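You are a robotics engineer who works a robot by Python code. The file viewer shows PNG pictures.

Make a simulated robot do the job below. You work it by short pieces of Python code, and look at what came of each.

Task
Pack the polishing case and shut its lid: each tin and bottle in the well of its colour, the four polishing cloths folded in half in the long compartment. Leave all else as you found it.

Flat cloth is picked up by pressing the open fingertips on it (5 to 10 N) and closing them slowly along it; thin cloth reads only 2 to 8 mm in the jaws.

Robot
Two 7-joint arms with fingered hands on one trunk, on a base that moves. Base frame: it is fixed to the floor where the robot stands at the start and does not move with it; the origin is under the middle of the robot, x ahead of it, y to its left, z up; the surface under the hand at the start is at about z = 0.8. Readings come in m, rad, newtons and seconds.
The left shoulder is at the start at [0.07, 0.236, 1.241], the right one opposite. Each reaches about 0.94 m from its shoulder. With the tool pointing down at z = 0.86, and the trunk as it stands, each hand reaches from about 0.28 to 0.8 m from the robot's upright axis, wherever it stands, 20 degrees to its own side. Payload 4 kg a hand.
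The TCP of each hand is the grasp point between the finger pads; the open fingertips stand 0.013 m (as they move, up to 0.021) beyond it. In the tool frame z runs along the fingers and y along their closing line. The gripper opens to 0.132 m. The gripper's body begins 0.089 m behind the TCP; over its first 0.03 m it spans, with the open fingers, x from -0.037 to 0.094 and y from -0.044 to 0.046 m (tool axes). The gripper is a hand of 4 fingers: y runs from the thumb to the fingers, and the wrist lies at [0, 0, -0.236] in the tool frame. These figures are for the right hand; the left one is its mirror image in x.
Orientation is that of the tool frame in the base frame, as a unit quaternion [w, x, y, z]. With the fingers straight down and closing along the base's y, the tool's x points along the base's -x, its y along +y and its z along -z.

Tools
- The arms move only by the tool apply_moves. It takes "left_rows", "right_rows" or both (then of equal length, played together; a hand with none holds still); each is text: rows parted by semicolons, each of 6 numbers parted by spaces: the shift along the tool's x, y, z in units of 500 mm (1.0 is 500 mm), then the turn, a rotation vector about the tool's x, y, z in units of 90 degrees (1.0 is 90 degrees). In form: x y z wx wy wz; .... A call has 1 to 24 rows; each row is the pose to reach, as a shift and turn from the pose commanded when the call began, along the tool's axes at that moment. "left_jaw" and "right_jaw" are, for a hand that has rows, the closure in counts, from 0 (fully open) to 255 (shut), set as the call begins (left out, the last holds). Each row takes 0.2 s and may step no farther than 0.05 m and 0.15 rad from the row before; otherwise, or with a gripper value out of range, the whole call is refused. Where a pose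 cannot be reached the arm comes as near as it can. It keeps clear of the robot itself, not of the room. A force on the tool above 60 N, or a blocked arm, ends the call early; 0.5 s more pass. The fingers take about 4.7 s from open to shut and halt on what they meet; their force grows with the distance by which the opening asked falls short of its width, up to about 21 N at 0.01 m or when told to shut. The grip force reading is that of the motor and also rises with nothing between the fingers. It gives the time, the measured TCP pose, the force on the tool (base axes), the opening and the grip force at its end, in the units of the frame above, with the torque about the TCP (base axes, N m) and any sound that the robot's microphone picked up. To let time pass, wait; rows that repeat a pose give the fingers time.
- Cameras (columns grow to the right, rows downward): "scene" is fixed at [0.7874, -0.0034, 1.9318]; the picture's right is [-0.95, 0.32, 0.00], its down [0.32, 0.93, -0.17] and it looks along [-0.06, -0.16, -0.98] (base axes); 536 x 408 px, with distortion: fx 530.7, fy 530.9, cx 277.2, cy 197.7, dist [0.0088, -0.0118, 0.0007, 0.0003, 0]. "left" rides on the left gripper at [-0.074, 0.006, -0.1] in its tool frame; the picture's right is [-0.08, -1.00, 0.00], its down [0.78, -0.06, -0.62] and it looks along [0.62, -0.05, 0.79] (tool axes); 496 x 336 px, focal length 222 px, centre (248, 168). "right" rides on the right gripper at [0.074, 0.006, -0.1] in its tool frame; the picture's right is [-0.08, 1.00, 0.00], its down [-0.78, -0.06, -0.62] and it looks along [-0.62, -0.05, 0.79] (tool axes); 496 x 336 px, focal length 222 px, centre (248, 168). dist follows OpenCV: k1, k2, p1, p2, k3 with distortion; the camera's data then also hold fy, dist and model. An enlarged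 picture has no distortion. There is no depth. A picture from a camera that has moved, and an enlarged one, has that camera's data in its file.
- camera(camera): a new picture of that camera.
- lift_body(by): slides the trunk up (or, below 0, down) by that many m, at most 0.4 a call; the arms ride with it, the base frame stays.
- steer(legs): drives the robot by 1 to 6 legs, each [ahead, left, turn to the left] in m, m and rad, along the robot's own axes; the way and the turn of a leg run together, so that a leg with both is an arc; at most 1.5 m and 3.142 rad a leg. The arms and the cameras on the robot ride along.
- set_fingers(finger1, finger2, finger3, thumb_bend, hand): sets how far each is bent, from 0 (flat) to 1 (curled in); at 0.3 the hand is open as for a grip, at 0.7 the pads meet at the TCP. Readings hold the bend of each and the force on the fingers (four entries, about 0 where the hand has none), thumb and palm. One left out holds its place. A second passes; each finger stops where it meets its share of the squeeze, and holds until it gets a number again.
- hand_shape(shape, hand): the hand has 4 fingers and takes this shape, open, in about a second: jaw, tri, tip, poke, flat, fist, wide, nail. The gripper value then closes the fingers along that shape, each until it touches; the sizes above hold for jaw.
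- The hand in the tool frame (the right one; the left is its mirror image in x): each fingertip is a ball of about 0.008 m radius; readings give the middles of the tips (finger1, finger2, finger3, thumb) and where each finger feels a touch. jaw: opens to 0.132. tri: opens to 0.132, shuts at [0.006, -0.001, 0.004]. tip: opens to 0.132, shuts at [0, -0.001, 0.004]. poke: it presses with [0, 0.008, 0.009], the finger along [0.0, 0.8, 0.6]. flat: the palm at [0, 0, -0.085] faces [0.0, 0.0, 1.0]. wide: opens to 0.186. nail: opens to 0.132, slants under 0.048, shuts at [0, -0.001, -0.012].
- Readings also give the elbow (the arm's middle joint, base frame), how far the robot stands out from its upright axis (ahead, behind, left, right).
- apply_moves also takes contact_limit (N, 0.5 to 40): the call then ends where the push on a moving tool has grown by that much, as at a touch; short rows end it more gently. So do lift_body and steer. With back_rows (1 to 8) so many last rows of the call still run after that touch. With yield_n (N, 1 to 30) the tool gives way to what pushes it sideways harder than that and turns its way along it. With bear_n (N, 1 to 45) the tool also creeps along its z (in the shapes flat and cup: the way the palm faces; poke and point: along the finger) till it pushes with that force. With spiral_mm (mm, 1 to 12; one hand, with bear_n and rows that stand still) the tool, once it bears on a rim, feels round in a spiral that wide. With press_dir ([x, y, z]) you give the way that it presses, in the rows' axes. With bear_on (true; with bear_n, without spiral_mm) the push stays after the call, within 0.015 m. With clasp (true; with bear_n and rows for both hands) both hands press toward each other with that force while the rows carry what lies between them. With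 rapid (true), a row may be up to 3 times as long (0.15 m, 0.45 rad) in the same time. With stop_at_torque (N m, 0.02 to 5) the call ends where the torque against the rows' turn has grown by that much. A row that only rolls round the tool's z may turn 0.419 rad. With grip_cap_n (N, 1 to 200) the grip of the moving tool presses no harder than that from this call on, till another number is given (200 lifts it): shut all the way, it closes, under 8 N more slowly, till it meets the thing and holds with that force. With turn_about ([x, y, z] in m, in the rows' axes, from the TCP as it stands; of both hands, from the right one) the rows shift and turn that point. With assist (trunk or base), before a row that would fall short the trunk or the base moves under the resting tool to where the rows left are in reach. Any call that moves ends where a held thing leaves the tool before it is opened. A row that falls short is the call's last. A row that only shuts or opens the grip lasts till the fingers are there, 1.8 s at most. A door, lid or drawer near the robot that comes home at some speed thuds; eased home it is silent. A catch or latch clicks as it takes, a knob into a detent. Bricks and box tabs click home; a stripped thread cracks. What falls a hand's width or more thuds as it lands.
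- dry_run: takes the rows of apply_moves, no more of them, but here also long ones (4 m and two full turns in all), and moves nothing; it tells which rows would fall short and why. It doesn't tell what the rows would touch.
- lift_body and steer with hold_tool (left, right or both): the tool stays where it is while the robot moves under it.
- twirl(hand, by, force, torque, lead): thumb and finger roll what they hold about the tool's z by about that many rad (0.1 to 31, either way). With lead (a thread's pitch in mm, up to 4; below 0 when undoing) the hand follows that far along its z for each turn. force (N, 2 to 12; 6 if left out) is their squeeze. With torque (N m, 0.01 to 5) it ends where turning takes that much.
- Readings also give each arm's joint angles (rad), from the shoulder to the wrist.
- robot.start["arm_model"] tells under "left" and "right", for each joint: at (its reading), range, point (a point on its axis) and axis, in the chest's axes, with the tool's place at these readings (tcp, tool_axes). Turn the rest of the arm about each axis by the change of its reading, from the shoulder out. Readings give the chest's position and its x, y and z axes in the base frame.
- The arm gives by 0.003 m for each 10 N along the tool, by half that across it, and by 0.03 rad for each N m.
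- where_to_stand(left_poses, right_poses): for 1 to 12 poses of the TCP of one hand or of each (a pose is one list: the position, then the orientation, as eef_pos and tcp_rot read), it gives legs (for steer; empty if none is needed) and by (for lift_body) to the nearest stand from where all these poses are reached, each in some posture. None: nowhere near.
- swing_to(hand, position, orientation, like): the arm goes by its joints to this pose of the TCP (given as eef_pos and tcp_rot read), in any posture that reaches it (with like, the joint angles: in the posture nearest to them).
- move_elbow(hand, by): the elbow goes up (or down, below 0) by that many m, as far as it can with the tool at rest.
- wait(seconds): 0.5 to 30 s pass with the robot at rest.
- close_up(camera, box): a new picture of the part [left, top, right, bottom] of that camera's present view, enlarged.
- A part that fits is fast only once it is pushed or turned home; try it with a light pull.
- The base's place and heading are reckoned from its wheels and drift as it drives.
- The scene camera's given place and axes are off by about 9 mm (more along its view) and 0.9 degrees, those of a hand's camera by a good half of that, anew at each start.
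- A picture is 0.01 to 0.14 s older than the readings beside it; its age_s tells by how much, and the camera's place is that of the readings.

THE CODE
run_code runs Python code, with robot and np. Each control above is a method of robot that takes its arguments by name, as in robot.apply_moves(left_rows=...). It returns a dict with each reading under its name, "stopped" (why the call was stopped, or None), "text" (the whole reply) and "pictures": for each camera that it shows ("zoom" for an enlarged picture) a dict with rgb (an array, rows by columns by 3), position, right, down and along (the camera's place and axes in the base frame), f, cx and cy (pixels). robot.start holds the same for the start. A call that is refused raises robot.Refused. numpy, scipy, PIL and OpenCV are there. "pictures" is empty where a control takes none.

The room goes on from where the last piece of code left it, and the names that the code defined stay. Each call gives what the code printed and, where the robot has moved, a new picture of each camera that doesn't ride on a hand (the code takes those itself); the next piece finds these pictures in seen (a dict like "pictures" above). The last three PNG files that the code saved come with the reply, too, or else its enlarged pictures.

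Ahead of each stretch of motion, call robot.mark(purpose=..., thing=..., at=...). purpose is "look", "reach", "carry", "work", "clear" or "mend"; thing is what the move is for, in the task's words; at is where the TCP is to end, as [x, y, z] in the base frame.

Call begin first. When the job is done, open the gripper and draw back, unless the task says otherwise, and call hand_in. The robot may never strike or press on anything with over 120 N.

Request:
begin()

```text
The code runs in /workdir/runs/start0.
clock: 0.0
left_eef_pos: [0.5287, 0.0917, 1.2355]
left_tcp_rot: [-0.003, -0.001, 1.0, 0.001]
left_ft_force: [0.0, 0.0, 0.0]
left_torque: [0.0, 0.0, 0.0]
left_width: 0.1319
left_grasp_force: 0.0
left_shape: jaw
left_bend: [0.3, 0.3, 0.3, 0.3]
left_finger forces: [0.1, 0.1, 0.0, 0.0, 0.0, 0.1]
left_fingertips: [[-0.023, 0.0738, 0.0055], [-0.0004, 0.0739, 0.005], [0.0232, 0.0739, 0.0048], [-0.0001, -0.0759, 0.0037]]
left_joint angles: [2.594, 0.15, -2.26, 1.468, -1.283, 1.044, -2.039]
left_elbow: [0.268, 0.2639, 1.5271]
right_eef_pos: [0.514, -0.4328, 1.2195]
right_tcp_rot: [0.003, 0.0, 1.0, 0.0]
right_ft_force: [0.0, 0.0, 0.0]
right_torque: [0.0, 0.0, 0.0]
right_width: 0.1319
right_grasp_force: 0.1
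right_shape: jaw
right_bend: [0.3, 0.3, 0.3, 0.3]
right_finger forces: [0.0, 0.1, 0.1, 0.0, 0.0, 0.0]
right_fingertips: [[0.0231, 0.0733, 0.0044], [0.0002, 0.0748, 0.0054], [-0.0229, 0.0738, 0.0054], [0.0001, -0.0744, 0.0043]]
right_joint angles: [-0.386, 2.553, 0.365, 1.45, -1.433, 0.899, 0.34]
right_elbow: [0.208, -0.419, 1.5031]
trunk travel left (down, up): [-0.72, 0.22]
robot x, y, heading: [0.0029, -0.0015, -0.002]
stands out: [0.63, 0.29, 0.34, 0.52]
chest position: [0.004, -0.0013, 1.2405]
chest axes: [[1.0, 0.0, -0.0033], [0.0, 1.0, 0.0011], [0.0033, -0.0011, 1.0]]
at 0 s; pictures: scene
```

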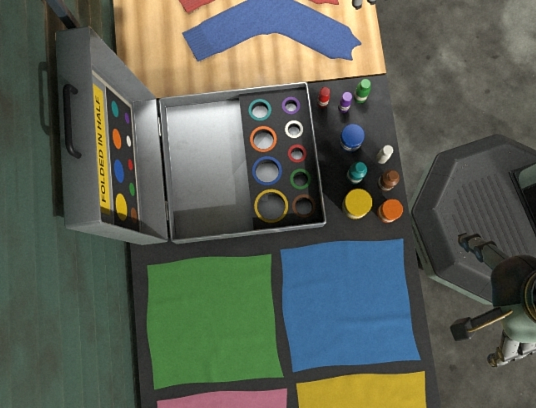

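```python
import numpy as np, cv2
from PIL import Image
print(robot.start.keys())
print(robot.start.get('arm_model'))
s=robot.start['pictures']['scene']
print({k:v for k,v in s.items() if k!='rgb'})
def save(p,name,sc=1):
    im=Image.fromarray(p['rgb'])
    if sc!=1: im=im.resize((int(im.width*sc),int(im.height*sc)),Image.LANCZOS)
    im.save(name)
save(s,'s0.png',2)
l=robot.camera(camera='left'); r=robot.camera(camera='right')
save(l['pictures']['left'],'l0.png',2); save(r['pictures']['right'],'r0.png',2)
print({k:v for k,v in l['pictures']['left'].items() if k!='rgb'})
```

```text
dict_keys(['stopped', 'text', 'clock', 'left_eef_pos', 'left_tcp_rot', 'left_ft_force', 'left_torque', 'left_width', 'left_grasp_force', 'left_shape', 'left_bend', 'left_finger forces', 'left_fingertips', 'left_joint angles', 'left_elbow', 'right_eef_pos', 'right_tcp_rot', 'right_ft_force', 'right_torque', 'right_width', 'right_grasp_force', 'right_shape', 'right_bend', 'right_finger forces', 'right_fingertips', 'right_joint angles', 'right_elbow', 'trunk travel left (down, up)', 'robot x, y, heading', 'stands out', 'chest position', 'chest axes', 'pictures', 'arm_model'])
{'left': {'at': [2.59443, 0.15027, -2.25985, 1.46835, -1.28299, 1.04423, -2.03854], 'range': [[-1.15192, 2.96706], [-0.40143, 2.56563], [-2.56563, 2.56563], [0.03491, 2.51327], [-1.46608, 1.46608], [-2.00713, 2.00713], [-3.00197, 3.00197]], 'point': [[0.0659, 0.1637, 0.0003], [0.0659, 0.2369, 0.0002], [0.1192, 0.2526, 0.0884], [0.2626, 0.2653, 0.2869], [0.4596, 0.064, 0.2743], [0.5202, 0.0947, 0.2349], [0.5202, 0.0947, 0.1799]], 'axis': [[0.0, -1.0, 0.0011], [-0.8557, 0.0006, 0.5175], [-0.5117, -0.1506, -0.8459], [0.6112, 0.6282, -0.4816], [-0.4473, -0.2279, -0.8649], [-0.4527, 0.8917, -0.0009], [-0.001, 0.0005, 1.0]], 'slides':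 [False, False, False, False, False, False, False], 'tcp': [0.5204, 0.0946, -0.0014], 'tool_axes': [[-1.0, -0.0021, -0.001], [-0.0021, 1.0, -0.0005], [0.001, -0.0005, -1.0]]}, 'right': {'at': [-0.38589, 2.55359, 0.36408, 1.45124, -1.43239, 0.89972, 0.33964], 'range': [[-1.15192, 2.96706], [-0.40143, 2.56563], [-2.56563, 2.56563], [0.03491, 2.51327], [-1.46608, 1.46608], [-2.00713, 2.00713], [-3.00197, 3.00197]], 'point': [[0.0659, -0.1609, 0.0007], [0.0659, -0.2341, 0.0008], [0.0983, -0.2918, 0.0813], [0.2033, -0.4172, 0.2639], [0.4815, -0.3717, 0.2683], [0.5027, -0.4297, 0.2198], [0.5035, -0.4298, 0.1648]], 'axis': [[0.0, -1.0, 0.0011], [-0.9277, 0.0004, 0.3733], [0.3106, -0.5538, 0.7726], [-0.1368, 0.7782, 0.6129], [0.1962, -0.5851, 0.7868], [0.9428, 0.333, 0.0126], [0.0139, -0.0016, -0.9999]], 'slides': [False, False, False, False, False, False, False], 'tcp': [0.506, -0.4301, -0.0165], 'tool_axes': [[-0.9999, 0.0002, -0.0139], [0.0002, 1.0, -0.0016], [0.0139, -0.0016, -0.9999]]}}
{'position': array([ 0.7874, -0.0034,  1.9318]), 'right': array([-0.9473,  0.3204,  0.    ]), 'down': array([ 0.3156,  0.9331, -0.1724]), 'along': array([-0.0552, -0.1633, -0.985 ]), 'f': 530.7, 'cx': 277.2, 'cy': 197.7, 'fy': 530.9, 'dist': array([ 0.0088, -0.0118,  0.0007,  0.0003,  0.    ]), 'model': 'radial', 'age_s': 0.113}
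{'position': array([0.6032, 0.0971, 1.3356]), 'right': array([ 0.0781, -0.9969, -0.0037]), 'down': array([-0.7808, -0.0635,  0.6215]), 'along': array([-0.6199, -0.0456, -0.7834]), 'f': 222.3, 'cx': 248.0, 'cy': 168.0, 'age_s': 0.042}
at 0 s; pictures: s0.png, l0.png, r0.png
```

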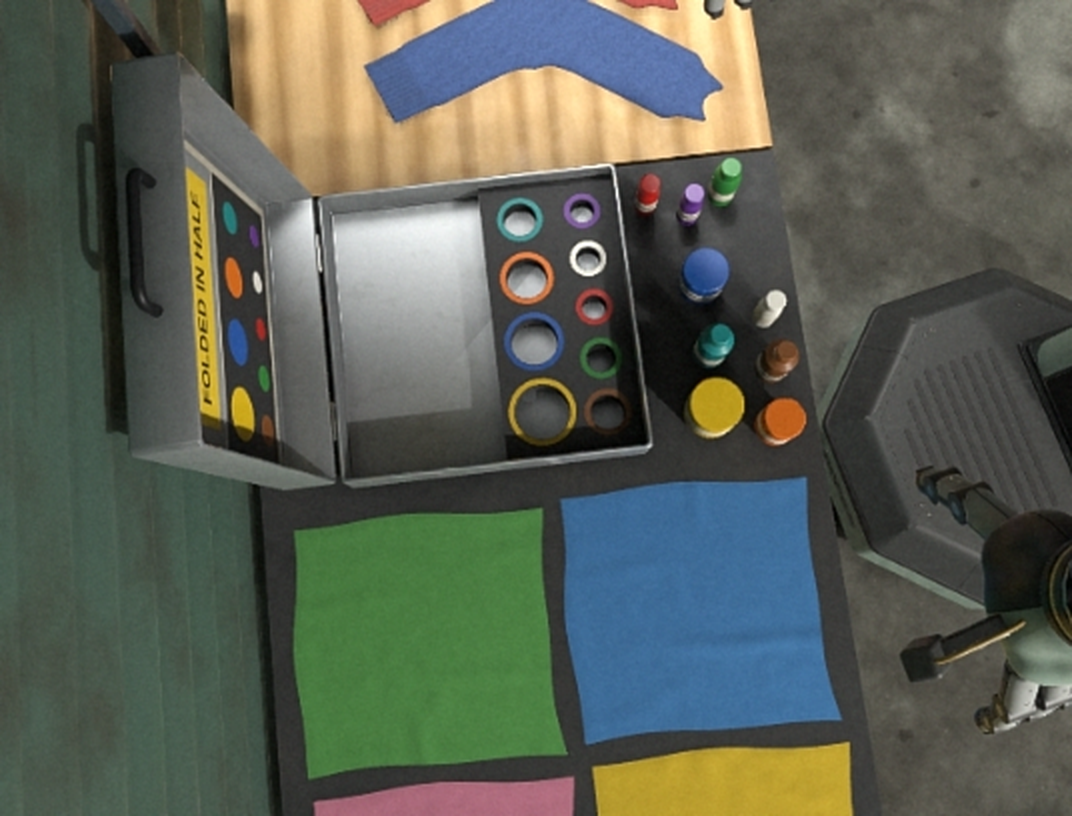

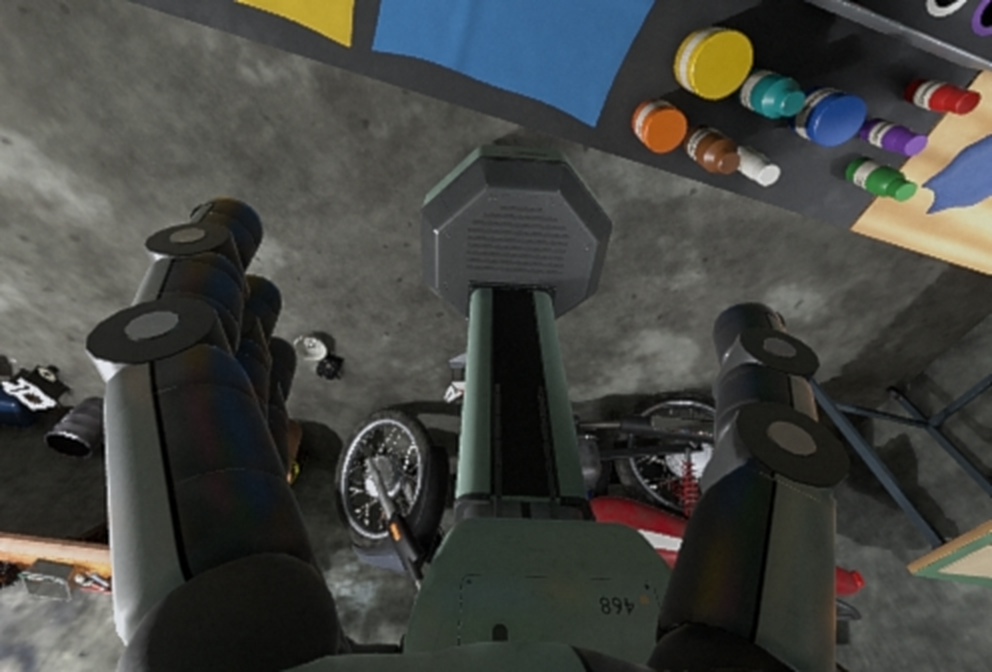

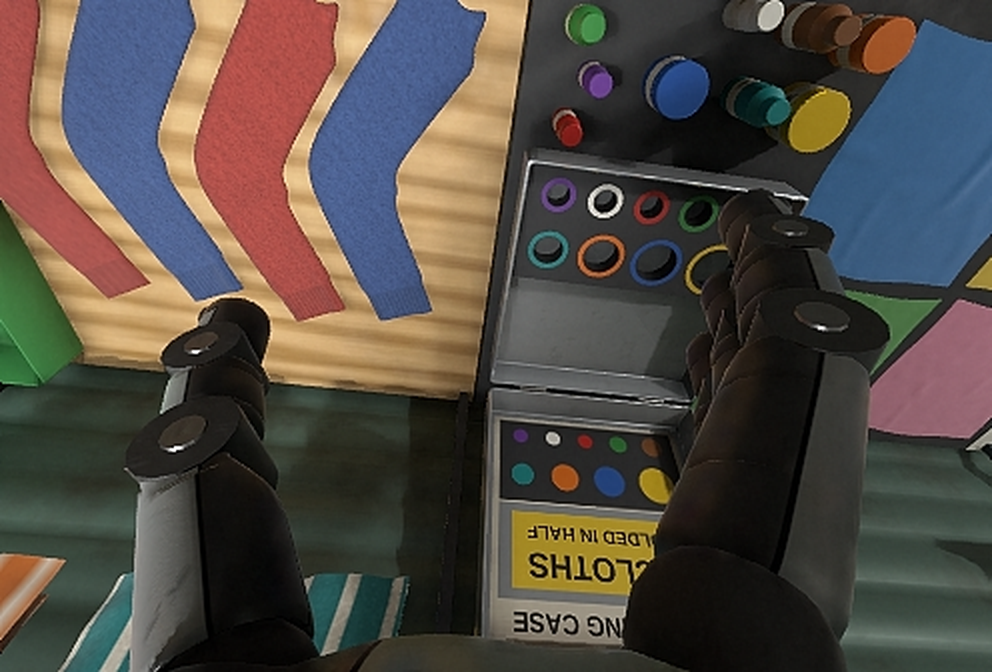

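```python
def zoom(cam,box,name=None):
    r=robot.close_up(camera=cam,box=box)
    p=r['pictures']['zoom']
    if name: save(p,name)
    return p
z1=zoom('scene',[300,65,420,235],'z1.png')
z2=zoom('scene',[220,70,340,240],'z2.png')
z3=zoom('scene',[45,15,185,255],'z3.png')
for z in (z1,z2,z3): print(z['rgb'].shape,{k:v for k,v in z.items() if k!='rgb'})
```

```text
(408, 536, 3) {'position': array([ 0.7874, -0.0034,  1.9318]), 'right': array([-0.9473,  0.3204,  0.    ]), 'down': array([ 0.3156,  0.9331, -0.1724]), 'along': array([-0.0552, -0.1633, -0.985 ]), 'f': 1275.6, 'cx': 69.1, 'cy': 318.8, 'age_s': 0.113}
(408, 536, 3) {'position': array([ 0.7874, -0.0034,  1.9318]), 'right': array([-0.9473,  0.3204,  0.    ]), 'down': array([ 0.3156,  0.9331, -0.1724]), 'along': array([-0.0552, -0.1633, -0.985 ]), 'f': 1274.9, 'cx': 261.2, 'cy': 306.7, 'age_s': 0.113}
(408, 536, 3) {'position': array([ 0.7874, -0.0034,  1.9318]), 'right': array([-0.9473,  0.3204,  0.    ]), 'down': array([ 0.3156,  0.9331, -0.1724]), 'along': array([-0.0552, -0.1633, -0.985 ]), 'f': 903.4, 'cx': 475.4, 'cy': 310.8, 'age_s': 0.113}
at 0 s; pictures: z1.png, z2.png, z3.png
```

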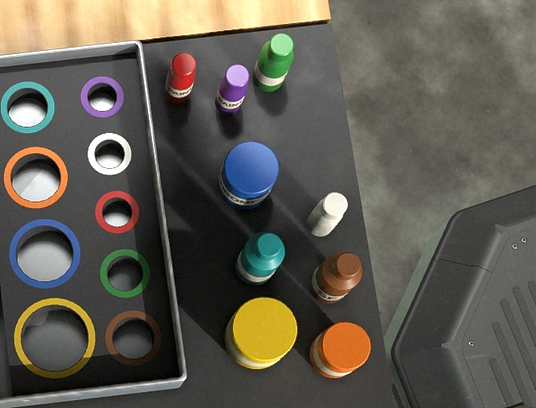

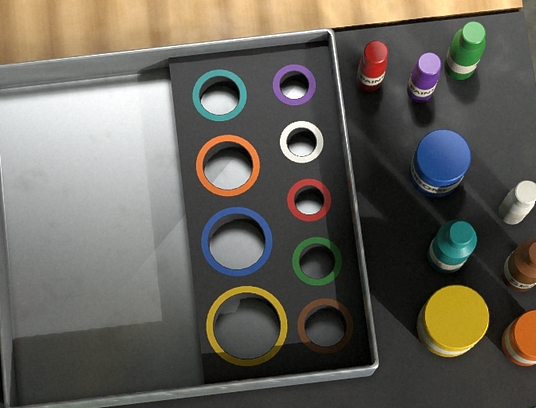

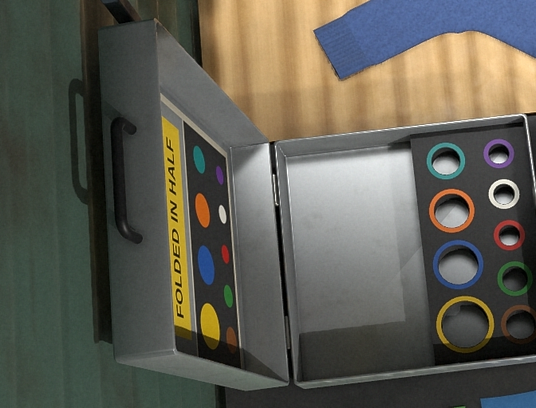

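```python
R0=r['pictures']['right']; L0=l['pictures']['left']; S0=s
zr1=zoom('right',[255,0,465,140],None); save(zr1,'zr1.png',2)
zl1=zoom('left',[300,0,496,125],None); save(zl1,'zl1.png',2)
zr2=zoom('right',[220,170,400,336],None); save(zr2,'zr2.png',2)
for z in (R0,zr1,zl1,zr2): print(z['rgb'].shape,{k:v for k,v in z.items() if k!='rgb'})
```

```text
(336, 496, 3) {'position': array([ 0.4391, -0.4279,  1.318 ]), 'right': array([0.0792, 0.9969, 0.0026]), 'down': array([ 0.7808, -0.0636,  0.6215]), 'along': array([ 0.6197, -0.0473, -0.7833]), 'f': 222.3, 'cx': 248.0, 'cy': 168.0, 'age_s': 0.038}
(336, 496, 3) {'position': array([ 0.4391, -0.4279,  1.318 ]), 'right': array([0.0792, 0.9969, 0.0026]), 'down': array([ 0.7808, -0.0636,  0.6215]), 'along': array([ 0.6197, -0.0473, -0.7833]), 'f': 525.1, 'cx': -16.5, 'cy': 396.8, 'age_s': 0.038}
(336, 496, 3) {'position': array([0.6032, 0.0971, 1.3356]), 'right': array([ 0.0781, -0.9969, -0.0037]), 'down': array([-0.7808, -0.0635,  0.6215]), 'along': array([-0.6199, -0.0456, -0.7834]), 'f': 562.6, 'cx': -131.6, 'cy': 425.1, 'age_s': 0.042}
(336, 496, 3) {'position': array([ 0.4391, -0.4279,  1.318 ]), 'right': array([0.0792, 0.9969, 0.0026]), 'down': array([ 0.7808, -0.0636,  0.6215]), 'along': array([ 0.6197, -0.0473, -0.7833]), 'f': 450.0, 'cx': 122.5, 'cy': -4.0, 'age_s': 0.038}
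at 0 s; pictures: zr1.png, zl1.png, zr2.png
```

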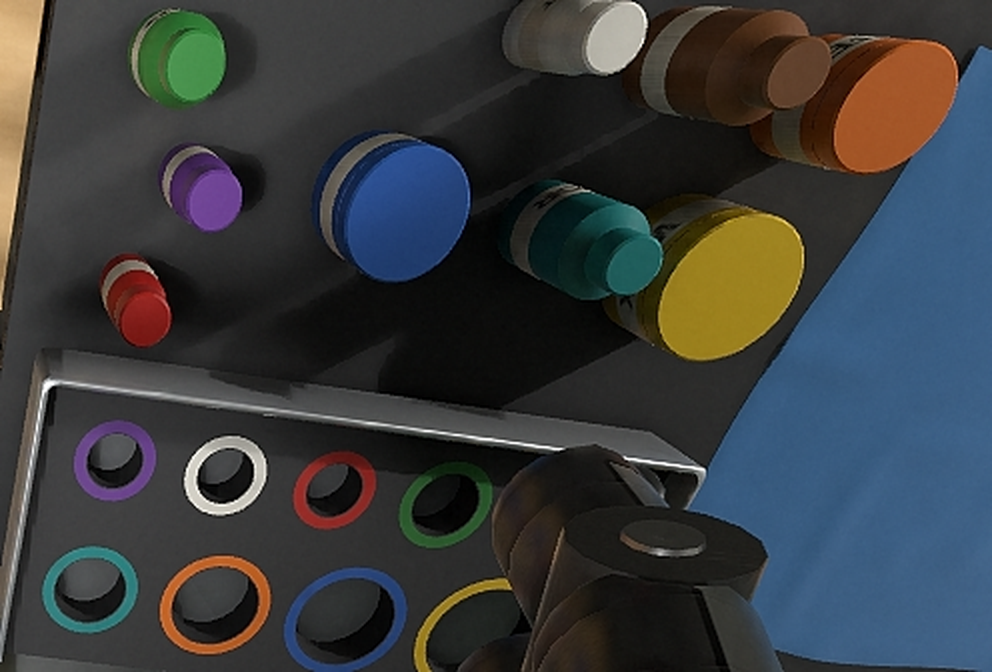

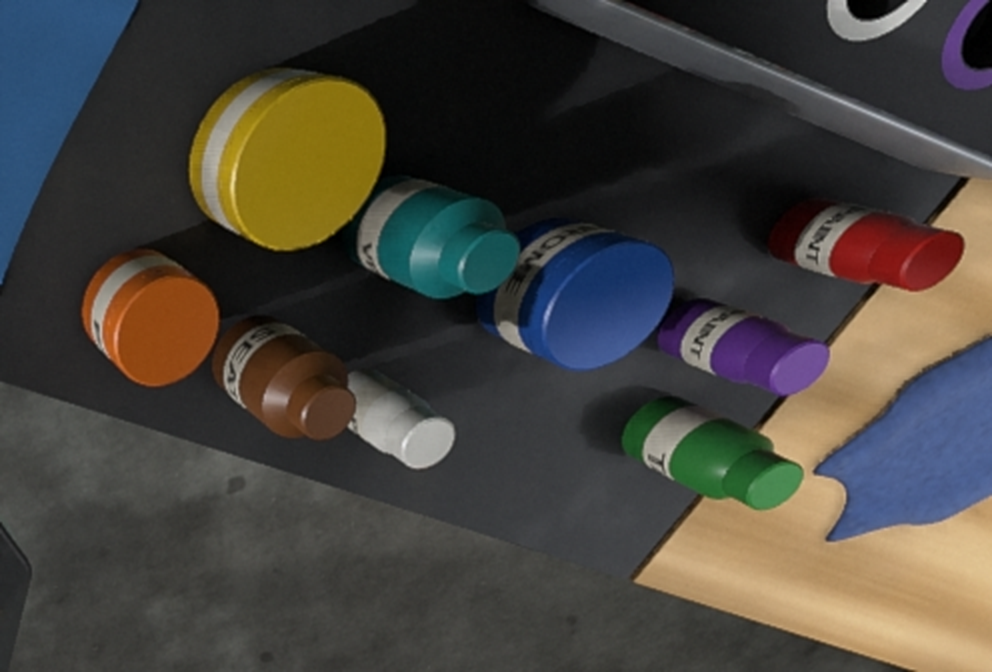

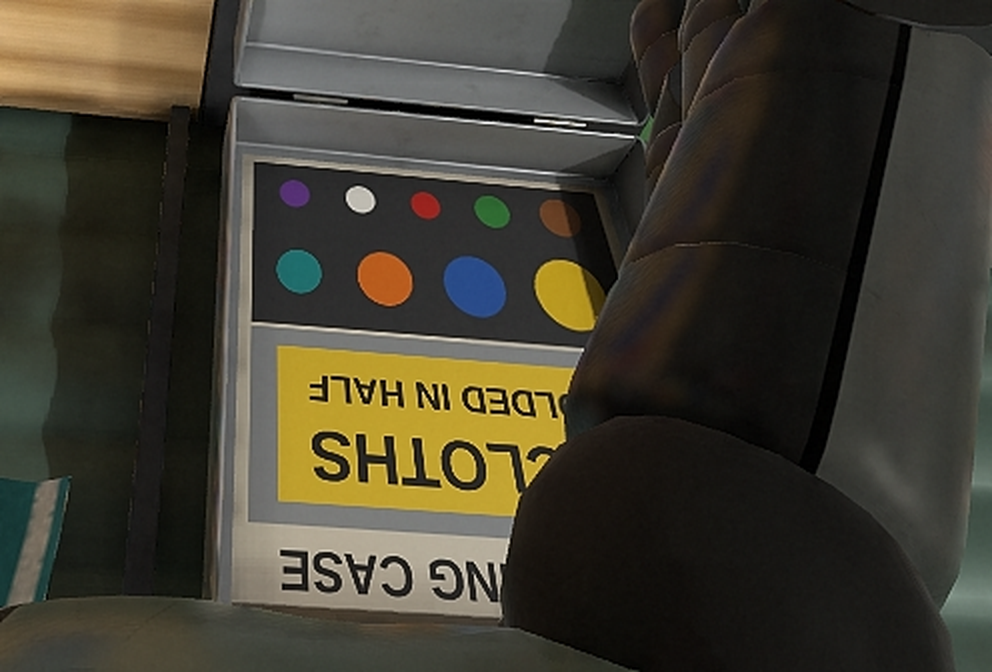

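```python
from scipy.spatial.transform import Rotation as Rot
from scipy.optimize import least_squares
np.set_printoptions(precision=4,suppress=True,linewidth=160)
def ray(p,u,v):
    f=p['f']; fy=p.get('fy',f)
    if 'dist' in p:
        K=np.array([[f,0,p['cx']],[0,fy,p['cy']],[0,0,1]])
        x,y=cv2.undistortPoints(np.array([[[u,v]]],float),K,np.array(p['dist'],float))[0,0]
    else: x,y=(u-p['cx'])/f,(v-p['cy'])/fy
    d=np.array(p['along'])+x*np.array(p['right'])+y*np.array(p['down'])
    return np.array(p['position']),d/np.linalg.norm(d)
def onz(p,u,v,z):
    o,d=ray(p,u,v); return o+d*(z-o[2])/d[2]
def proj(p,X):
    X=np.array(X,float); d=X-np.array(p['position'])
    x=d@p['right']/(d@p['along']); y=d@p['down']/(d@p['along'])
    if 'dist' in p:
        k1,k2,p1,p2,k3=p['dist']; r2=x*x+y*y; c=1+k1*r2+k2*r2**2+k3*r2**3
        x,y=x*c+2*p1*x*y+p2*(r2+2*x*x), y*c+p1*(r2+2*y*y)+2*p2*x*y
    return np.stack([p['cx']+p['f']*x,p['cy']+p.get('fy',p['f'])*y],-1)
def tri(obs):
    A=np.zeros((3,3));b=np.zeros(3)
    rs=[ray(*o) for o in obs]
    for o,d in rs:
        M=np.eye(3)-np.outer(d,d);A+=M;b+=M@o
    X=np.linalg.solve(A,b)
    return X,[round(float(np.linalg.norm(np.cross(X-o,d))),4) for o,d in rs]
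tops={'red':[(z1,183,63),(zr1,144/2,318/2),(zl1,932/2,259/2)],
'purple':[(z1,237,75.5),(zr1,214/2,198/2),(zl1,799/2,366/2)],
'green':[(z1,281,45),(zr1,195/2,65/2),(zl1,774/2,484/2)],
'blue':[(z1,251,168),(zr1,408/2,213/2),(zl1,611/2,303/2)],
'white':[(z1,335,204),(zr1,616/2,37/2),(zl1,428/2,442/2)],
'teal':[(z1,267,248),(zr1,631/2,263/2),(zl1,488/2,261/2)],
'brown':[(z1,347,267),(zr1,797/2,72/2),(zl1,328/2,413/2)],
'yellow':[(z1,264,329),(zr1,731/2,286/2),(zl1,309/2,164/2)],
'orange':[(z1,345,346),(zr1,895/2,106/2),(zl1,167/2,330/2)]}
for k,o in tops.items(): print(k,*tri(o), tri(o[1:])[0])
wells={'purple':[(z2,294,84.5),(zr1,115/2,460/2)],'white':[(z2,301.5,142),(zr1,225/2,475/2)],'red':[(z2,309,200),(zr1,334/2,490/2)],'green':[(z2,316.5,261),(zr1,445/2,504/2)],
'teal':[(z2,219.5,95),(zr1,90/2,589/2)],'orange':[(z2,227.5,165),(zr1,215/2,604/2)],'blue':[(z2,236.5,241.5),(zr1,346/2,620/2)]}
for k,o in wells.items(): print(k,*tri(o))
print('table corner', tri([(z1,331,22),(zl1,635/2,579/2)]))
print('case corner', tri([(z2,331,31),(zr1,47/2,383/2)]), tri([(z2,377,372),(zr1,703/2,471/2)]))
print('blue cloth corner',tri([(S0,403.5,239),(zr1,978/2,47/2),(L0,597/2,127/2)]))
```

```text
red [ 0.5555 -0.364   0.8595] [0.0037, 0.0039, 0.007] [ 0.554  -0.3622  0.8608]
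purple [ 0.5144 -0.338   0.8601] [0.0034, 0.0035, 0.0065] [ 0.5131 -0.3366  0.8611]
green [ 0.4708 -0.3492  0.8701] [0.0032, 0.0034, 0.0063] [ 0.4697 -0.3479  0.871 ]
blue [ 0.5286 -0.2582  0.8478] [0.0033, 0.0029, 0.006] [ 0.5271 -0.2573  0.849 ]
white [ 0.4749 -0.2006  0.8643] [0.0033, 0.0034, 0.0065] [ 0.4736 -0.1997  0.865 ]
teal [ 0.5458 -0.1816  0.8799] [0.0046, 0.0033, 0.0078] [ 0.5434 -0.1815  0.882 ]
brown [ 0.4887 -0.1441  0.8821] [0.004, 0.0031, 0.0071] [ 0.4868 -0.144   0.8835]
yellow [ 0.5664 -0.1198  0.8474] [0.0041, 0.0031, 0.007] [ 0.5644 -0.1193  0.849 ]
orange [ 0.5065 -0.0835  0.8513] [0.004, 0.0028, 0.0068] [ 0.5046 -0.0832  0.8526]
purple [ 0.6314 -0.3711  0.8259] [0.0002, 0.0002]
white [ 0.6428 -0.3179  0.8259] [0.0001, 0.0001]
red [ 0.6542 -0.2647  0.8269] [0.0002, 0.0002]
green [ 0.6659 -0.2097  0.8271] [0.0001, 0.0001]
teal [ 0.6987 -0.3834  0.8259] [0.0001, 0.0001]
orange [ 0.7126 -0.3185  0.8264] [0.0003, 0.0003]
blue [ 0.7272 -0.249   0.8272] [0.0003, 0.0003]
table corner (array([ 0.3925, -0.3836,  0.79  ]), [0.0042, 0.0042])
case corner (array([ 0.5866, -0.4027,  0.8443]), [0.0006, 0.0006]) (array([ 0.6512, -0.0988,  0.8421]), [0.0012, 0.0012])
blue cloth corner (array([ 0.4945, -0.022 ,  0.8027]), [0.0039, 0.0045, 0.0075])
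at 0 s; pictures: none, as the robot has not moved
```

```python
import time
t=time.time()
za=zoom('scene',[130,220,430,408]); print(time.time()-t)
save(za,'za.png',2)
zb=zoom('scene',[390,110,536,330]); save(zb,'zb.png',2)
zc=zoom('left',[190,55,330,180]); save(zc,'zc.png',2)
print(za['f'],za['cx'],za['cy'])
```

```text
0.3694014549255371
949.0 263.0 27.7
at 0 s; pictures: za.png, zb.png, zc.png
```

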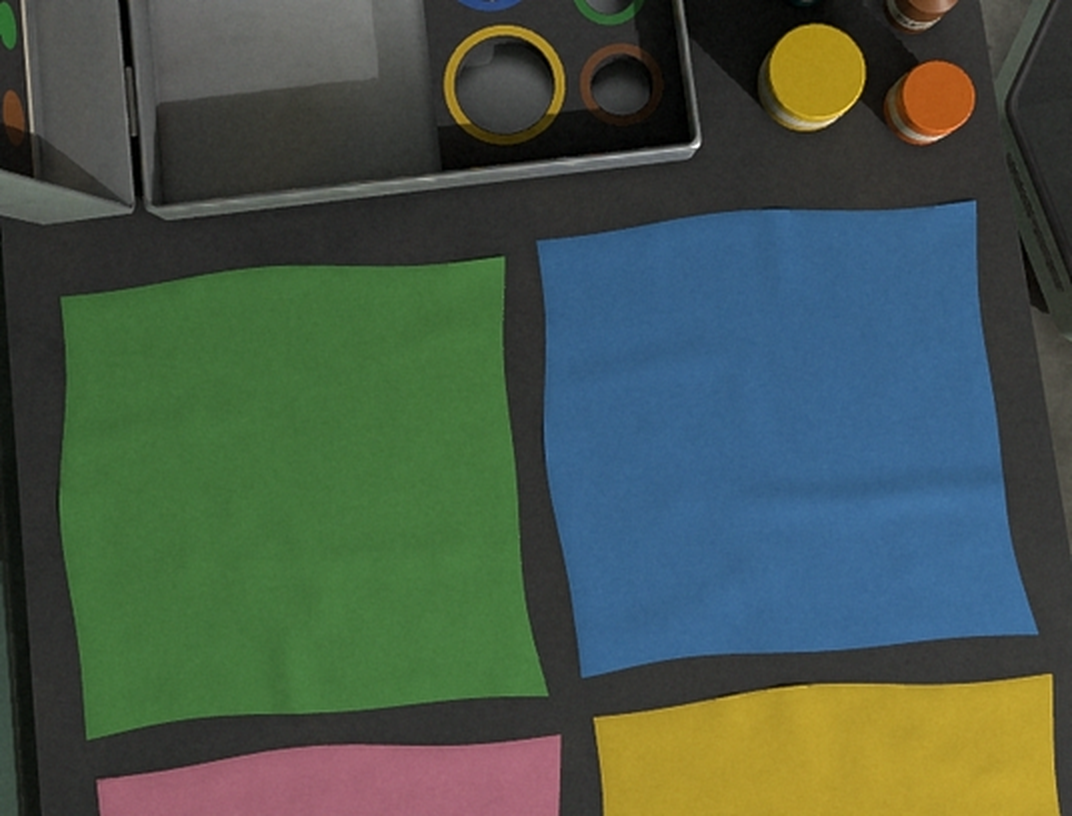

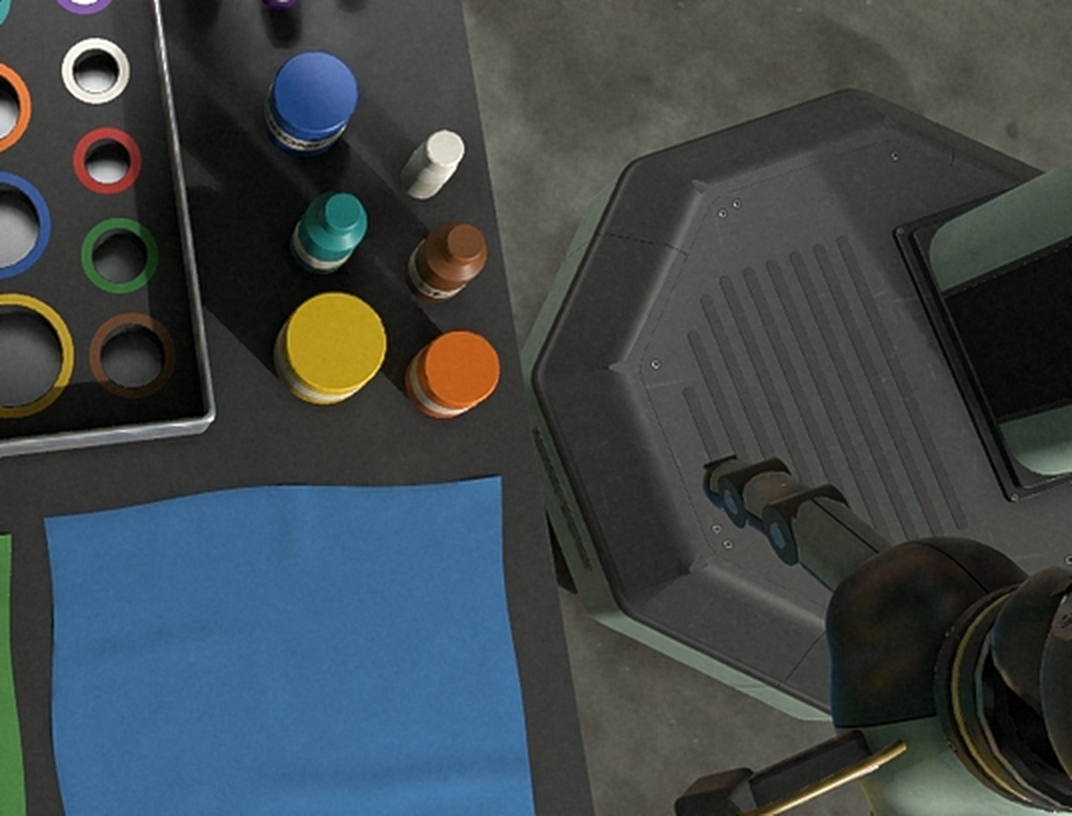

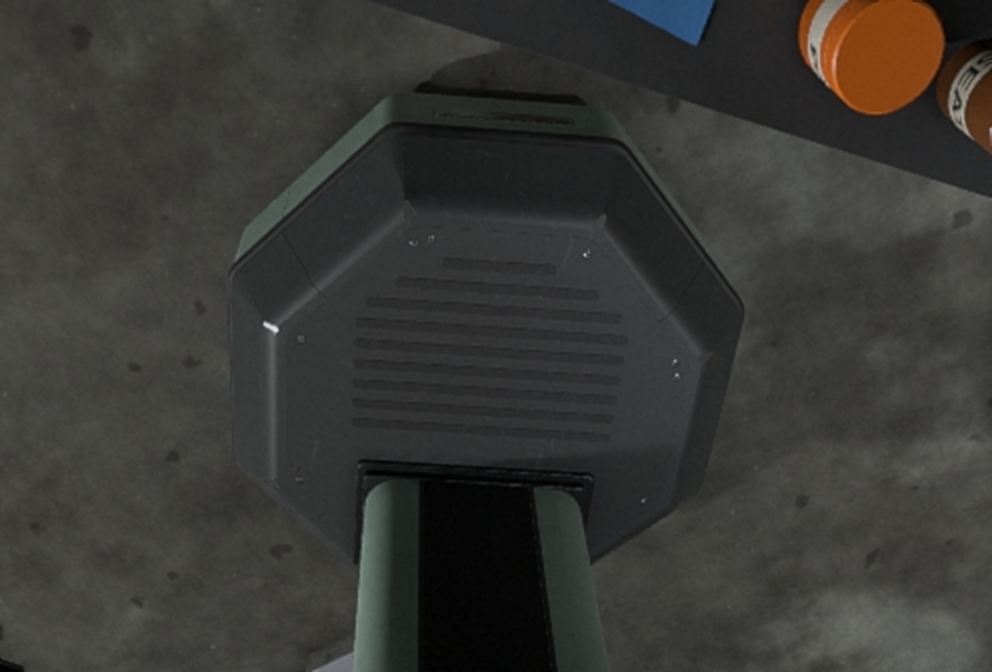

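```python
print('base front corners',tri([(zb,537/2,375/2),(zc,625/2,142/2)]),tri([(zb,625/2,610/2),(zc,390/2,126/2)]), tri([(zb,630/2,163/2),(zc,744/2,305/2)]))
print('column corners',tri([(zb,897/2,230/2),(zc,592/2,477/2)]),tri([(zb,1008/2,498/2),(zc,360/2,462/2)]))
th=np.radians(-12); U=np.array([np.cos(th),np.sin(th),0]); V=np.array([-np.sin(th),np.cos(th),0]); Z=np.array([0,0,1.])
def uv(X): X=np.array(X); return np.array([X@U,X@V,X[2]])
def W(u,v,z): return u*U+v*V+z*Z
for n,pts in dict(green=[(61,297),(505,257),(548,695),(87,740)],blue=[(537,241),(976,201),(1038,634),(583,677)],pink=[(97,780),(560,736)],yellow=[(594,718),(1052,674)]).items():
    print(n,[uv(onz(za,a/2,b/2,0.80)) for a,b in pts])
print('case',[uv(onz(S0,a/2,b/2,0.843)) for a,b in [(612,167),(651,446),(345,483),(320,198)]])
print('lid hinge-side corners',tri([(z3,269,143),(zr2,233/2,100/2)]), uv(tri([(z3,269,143),(zr2,233/2,100/2)])[0]))
print('lid inner corner',uv(tri([(z3,228,148),(zr2,237/2,143/2)])[0]))
for n,o in dict(purple=[(z3,220,175),(zr2,294/2,193/2)],teal=[(z3,199,160),(zr2,299/2,271/2)],blue=[(z3,206,265),(zr2,474/2,286/2)],yel=[(z3,161,118),(zr2,278/2,346/2)]).items(): 
    X,e=tri(o); print(n,uv(X),e)
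```

```text
base front corners (array([ 0.2726, -0.1057,  0.1939]), [0.0066, 0.0066]) (array([0.2812, 0.1115, 0.2239]), [0.009, 0.009]) (array([ 0.1163, -0.2608,  0.1785]), [0.0068, 0.0068])
column corners (array([-0.0218, -0.1134,  0.3122]), [0.0054, 0.0054]) (array([0.02  , 0.1178, 0.3867]), [0.0036, 0.0036])
green [array([1.0383, 0.0759, 0.8   ]), array([0.7744, 0.083 , 0.8   ]), array([0.7786, 0.3338, 0.8   ]), array([1.0422, 0.3276, 0.8   ])]
blue [array([0.7544, 0.0758, 0.8   ]), array([0.4912, 0.0827, 0.8   ]), array([0.4949, 0.3332, 0.8   ]), array([0.7575, 0.3263, 0.8   ])]
pink [array([1.0383, 0.3499, 0.8   ]), array([0.7745, 0.3568, 0.8   ])]
yellow [array([0.754 , 0.3493, 0.8   ]), array([0.4905, 0.356 , 0.8   ])]
case [array([ 0.6577, -0.2707,  0.843 ]), array([0.6559, 0.0354, 0.843 ]), array([0.9728, 0.0367, 0.843 ]), array([ 0.9742, -0.2724,  0.843 ])]
lid hinge-side corners (array([ 0.9046, -0.4702,  0.8529]), [0.0027, 0.0027]) [ 0.9826 -0.2719  0.8529]
lid inner corner [ 1.0312 -0.2667  0.8538]
purple [ 1.0356 -0.2214  0.8914] [0.0009, 0.0009]
teal [ 1.0425 -0.2195  0.9528] [0.001, 0.001]
blue [ 1.0422 -0.0962  0.9545] [0.001, 0.001]
yel [ 1.0598 -0.2413  1.0063] [0.0089, 0.0089]
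at 0 s; pictures: none, as the robot has not moved
```

```python
from scipy.ndimage import map_coordinates, gaussian_filter
DIM={'scene':(536,408),'left':(496,336),'right':(496,336)}
def zoom_at(cam,P,X,rad,maxz=6):
    # P: a present picture of cam (for projection); returns an enlarged picture around X
    pts=np.array([X+rad*np.array([np.cos(a),np.sin(a),0]) for a in np.linspace(0,6.28,12)])
    if np.any((pts-P['position'])@P['along']<0.02): return None
    q=proj(P,pts); w,h=DIM[cam]
    c=(q.min(0)+q.max(0))/2; hw=np.maximum((q.max(0)-q.min(0))/2,[w/2/maxz,h/2/maxz])
    if not(0<c[0]<w and 0<c[1]<h): return None
    b=[max(0,c[0]-hw[0]),max(0,c[1]-hw[1]),min(w,c[0]+hw[0]),min(h,c[1]+hw[1])]
    return zoom(cam,[int(round(x)) for x in b])
def samp(p,X,sig=0.8):
    if '_g' not in p: p['_g']=np.stack([gaussian_filter(p['rgb'][...,i].astype(float),sig) for i in range(3)],-1)
    q=proj(p,X); sh=q.shape[:-1]
    return np.stack([map_coordinates(p['_g'][...,i],[q[...,1].ravel(),q[...,0].ravel()],order=1,cval=np.nan).reshape(sh) for i in range(3)],-1)
def ortho(p,c,half,z=None,res=0.0002,ax=None):
    c=np.array(c,float)
    if z is not None: c=np.array([c[0],c[1],z])
    hu,hv=(half,half) if np.isscalar(half) else half
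    a,b=(U,V) if ax is None else ax
    gu=np.arange(hu,-hu,-res); gv=np.arange(hv,-hv,-res)
    X=c+gu[:,None,None]*a+gv[None,:,None]*b
    return np.nan_to_num(samp(p,X)).clip(0,255).astype(np.uint8)   # up = +u, left = +v
def fitcirc(p,X0,r0,win=0.003,fixr=False,arc=None,sign=0):
    c=np.array(X0,float); r=r0
    A=np.linspace(0,2*np.pi,120,endpoint=False)
    for it,wn in enumerate([win,win*0.6,0.001,0.0007]):
        rs=np.arange(r-wn,r+wn,0.00005)
        D=np.stack([np.cos(A),np.sin(A),0*A],-1)
        I=samp(p,c+D[:,None,:]*rs[None,:,None])
        I=np.sqrt(np.maximum(I,0))
        G=np.linalg.norm(I[:,6:]-I[:,:-6],axis=-1)
        if sign: G=G*(np.sign((I[:,6:]-I[:,:-6]).sum(-1))==sign)
        G=np.nan_to_num(G)
        j=G.argmax(1); g=G.max(1); rr=rs[j+3]
        pts=c[:2]+D[:,:2]*rr[:,None]
        wt=np.minimum(g/(np.percentile(g,60)+1e-9),1)
        fn=lambda x:wt*(np.linalg.norm(pts-x[:2],axis=1)-(r0 if fixr else x[2]))
        so=least_squares(fn,[c[0],c[1],r],loss='cauchy',f_scale=0.0002)
        c[:2]=so.x[:2]; r=r0 if fixr else so.x[2]
    inl=float(np.mean((np.abs(np.linalg.norm(pts-c[:2],axis=1)-r)<0.0003)&(wt>0.2)))
    return c,r,inl
def tile(p,c,r,half=None,size=180,txt=''):
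    half=half or r*1.6
    im=ortho(p,c,half,res=2*half/size)[:size,:size].copy()
    for a in np.linspace(0,6.283,24,endpoint=False):
        cv2.circle(im,(int(round(size/2+r/half*size/2*np.cos(a))),int(round(size/2+r/half*size/2*np.sin(a)))),1,(255,0,255),-1)
    cv2.putText(im,txt,(2,12),0,0.4,(255,255,255),1)
    return im
def sheet(tiles,name,n=6):
    s=tiles[0].shape; tiles=list(tiles)
    while len(tiles)%n: tiles.append(np.zeros(s,np.uint8))
    Image.fromarray(np.vstack([np.hstack(tiles[i:i+n]) for i in range(0,len(tiles),n)])).save(name)
T0={k:tri(o)[0] for k,o in tops.items()}
RT=dict(red=.0095,purple=.0095,green=.0105,blue=.0225,white=.0095,teal=.0115,brown=.0115,yellow=.0275,orange=.0205)
wells['brown']=[(z2,325,326)];wells['yellow']=[(z2,246.5,325.5)]
RW=dict(purple=.0195,white=.020,red=.0195,green=.022,teal=.0245,orange=.029,blue=.032,brown=.0245,yellow=.0365)
OBS=[];tl=[]
for cam,P,idx in (('scene',S0,0),('right',R0,1),('left',L0,2)):
    for k,o in tops.items():
        X=onz(*o[idx],T0[k][2]); p=zoom_at(cam,P,X,RT[k]*1.7)
        c,r_,q=fitcirc(p,X,RT[k],win=0.002); tl.append(tile(p,c,r_,txt=f'{cam} {k} {q:.2f}'))
        OBS.append(dict(cam=cam,view=cam+'0',name='t_'+k,p=p,c=c,r=r_,q=q)); print(cam,'top',k,c,round(r_,4),round(q,2))
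    for k,o in wells.items():
        if idx>=len(o): continue
        X=onz(*o[idx],0.8262); p=zoom_at(cam,P,X,RW[k]*1.7)
        c,r_,q=fitcirc(p,X,RW[k],win=0.002,sign=-1); tl.append(tile(p,c,r_,txt=f'{cam} {k} {q:.2f}'))
        OBS.append(dict(cam=cam,view=cam+'0',name='w_'+k,p=p,c=c,r=r_,q=q)); print(cam,'well',k,c,round(r_,4),round(q,2))
sheet(tl,'fit.png',9)
```

```text
scene top red [ 0.5582 -0.3655  0.8595] 0.0103 0.82
scene top purple [ 0.5167 -0.3405  0.8601] 0.0097 0.93
scene top green [ 0.4726 -0.3518  0.8701] 0.0097 0.95
scene top blue [ 0.531  -0.2604  0.8478] 0.0232 0.83
scene top white [ 0.4773 -0.2019  0.8643] 0.0102 0.81
scene top teal [ 0.5512 -0.1817  0.8799] 0.0107 0.57
scene top brown [ 0.4926 -0.1437  0.8821] 0.0125 0.38
scene top yellow [ 0.5694 -0.1207  0.8474] 0.0277 0.76
scene top orange [ 0.5093 -0.0841  0.8513] 0.0207 0.78
scene well purple [ 0.6315 -0.3711  0.8262] 0.0195 1.0
scene well white [ 0.6427 -0.318   0.8262] 0.0196 1.0
scene well red [ 0.6539 -0.2647  0.8262] 0.0196 1.0
scene well green [ 0.6656 -0.2097  0.8262] 0.022 1.0
scene well teal [ 0.6989 -0.3834  0.8262] 0.0245 1.0
scene well orange [ 0.7127 -0.3184  0.8262] 0.0286 1.0
scene well blue [ 0.7272 -0.2495  0.8262] 0.0316 1.0
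scene well brown [ 0.6777 -0.1525  0.8262] 0.0245 1.0
scene well yellow [ 0.743  -0.1746  0.8262] 0.0356 0.99
right top red [ 0.5603 -0.3632  0.8595] 0.0107 0.96
right top purple [ 0.5188 -0.3372  0.8601] 0.0102 0.72
right top green [ 0.4747 -0.3487  0.8701] 0.01 0.76
right top blue [ 0.5326 -0.2587  0.8478] 0.0244 0.93
right top white [ 0.4786 -0.2016  0.8643] 0.0107 0.84
right top teal [ 0.5502 -0.1803  0.8799] 0.0101 0.73
right top brown [ 0.4923 -0.1441  0.8821] 0.0099 0.84
right top yellow [ 0.5712 -0.1195  0.8474] 0.0277 0.8
right top orange [ 0.5103 -0.0836  0.8513] 0.0205 0.78
right well purple [ 0.6318 -0.3712  0.8262] 0.0196 1.0
right well white [ 0.6434 -0.3179  0.8262] 0.0197 1.0
right well red [ 0.655  -0.2645  0.8262] 0.0197 0.99
right well green [ 0.6671 -0.209   0.8262] 0.0222 0.97
right well teal [ 0.6995 -0.3834  0.8262] 0.0247 0.98
right well orange [ 0.7137 -0.3183  0.8262] 0.0288 0.95
right well blue [ 0.7289 -0.2489  0.8262] 0.0319 0.96
left top red [ 0.5483 -0.361   0.8595] 0.0104 0.82
left top purple [ 0.5077 -0.3361  0.8601] 0.0105 0.89
left top green [ 0.4643 -0.3478  0.8701] 0.0104 0.95
left top blue [ 0.5209 -0.2568  0.8478] 0.0229 0.93
left top white [ 0.4683 -0.1987  0.8643] 0.0105 0.81
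left top teal [ 0.5379 -0.1812  0.8799] 0.0105 0.84
left top brown [ 0.4817 -0.1434  0.8821] 0.0104 0.89
left top yellow [ 0.5586 -0.118   0.8474] 0.0278 0.81
left top orange [ 0.4987 -0.082   0.8513] 0.0205 0.78
at 0 s; pictures: fit.png
```

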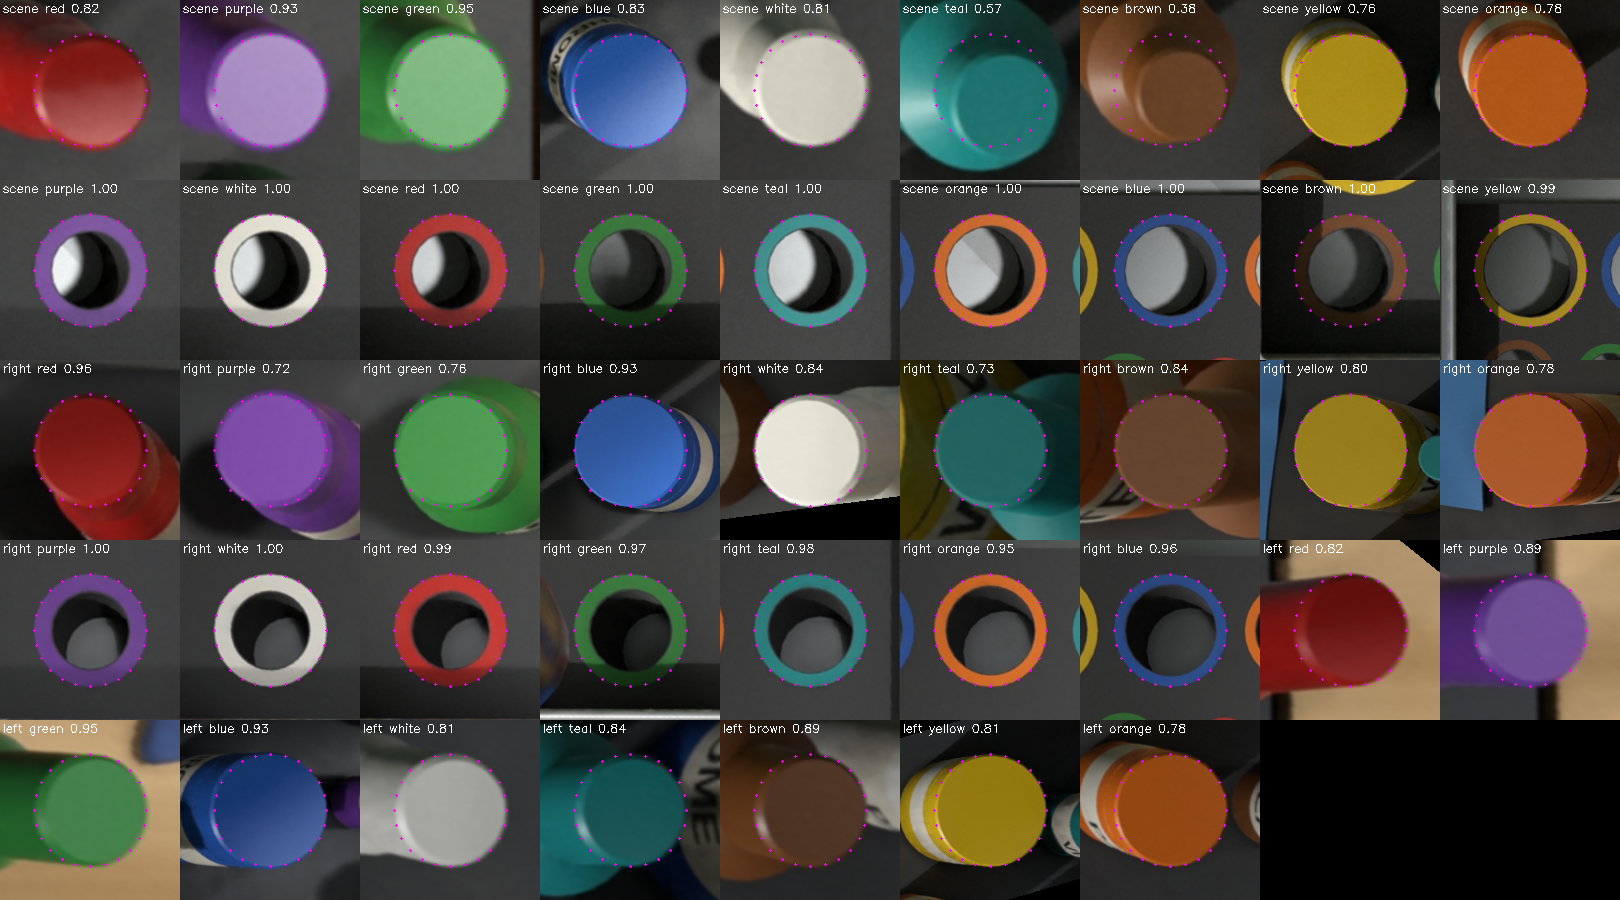

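```python
def Rq(q): return Rot.from_quat([q[1],q[2],q[3],q[0]]).as_matrix()
def qR(R): x,y,z,w=Rot.from_matrix(R).as_quat(); return [w,x,y,z]
st=robot.camera(camera='right')
print([k for k in st.keys()])
pr,Rr=np.array(robot.start['right_eef_pos']),Rq(robot.start['right_tcp_rot'])
def totool(p,pos,R):
    q={k:v for k,v in p.items() if k not in('_g',)}
    q['position']=R.T@(p['position']-pos)
    for k in('right','down','along'): q[k]=R.T@p[k]
    return q
Rt=totool(R0,pr,Rr); print(Rt['position'],Rt['along'])
def onx(p,u,v,x):
    o,d=ray(p,u,v); return o+d*(x-o[0])/d[0]
for n,(a,b,x) in dict(thDIP=(200,343,.010),thPIP=(180,433,.011),fDIP=(790,229,.032),fPIP=(822,317,.033)).items(): print(n,onx(Rt,a/2,b/2,x))
print([proj(Rt,t)*2 for t in robot.start['right_fingertips']])
zt=zoom('right',[55,135,175,225]); zf=zoom('right',[335,85,455,175])
save(zt,'zt.png',2); save(zf,'zf.png',2)
ITEM={k:uv(np.mean([o['c'] for o in OBS if o['name']=='t_'+k],0)) for k in tops}
WELL={k:uv(np.mean([o['c'] for o in OBS if o['name']=='w_'+k],0)) for k in wells}
for k in ITEM: print(k,ITEM[k],WELL[k])
```

```text
['stopped', 'text', 'taken', 'pictures']
[ 0.0743  0.0049 -0.0989] [-0.615  -0.0473  0.787 ]
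thDIP [ 0.01   -0.0748 -0.0118]
thPIP [ 0.011  -0.0619 -0.0422]
fDIP [ 0.032   0.0603 -0.0164]
fPIP [ 0.033   0.0492 -0.0465]
[array([788.1951, 222.7228]), array([765.2523, 297.8663]), array([740.2425, 360.1045]), array([246.2258, 334.5603])]
red [ 0.619  -0.2398  0.8595] [ 0.6952 -0.1228  0.8262]
purple [ 0.5734 -0.2236  0.8601] [ 0.695  -0.2317  0.8262]
green [ 0.5329 -0.244   0.8701] [ 0.6953 -0.0662  0.8262]
blue [ 0.5704 -0.1431  0.8478] [ 0.7639 -0.0924  0.8262]
white [ 0.5061 -0.0976  0.8643] [ 0.6951 -0.1773  0.8262]
teal [ 0.5722 -0.0635  0.8799] [ 0.7636 -0.2297  0.8262]
brown [ 0.5081 -0.039   0.8821] [ 0.6946 -0.0083  0.8262]
yellow [0.5789 0.001  0.8474] [ 0.7631 -0.0163  0.8262]
orange [0.5124 0.0238 0.8513] [ 0.7638 -0.1631  0.8262]
at 0 s; pictures: zt.png, zf.png
```

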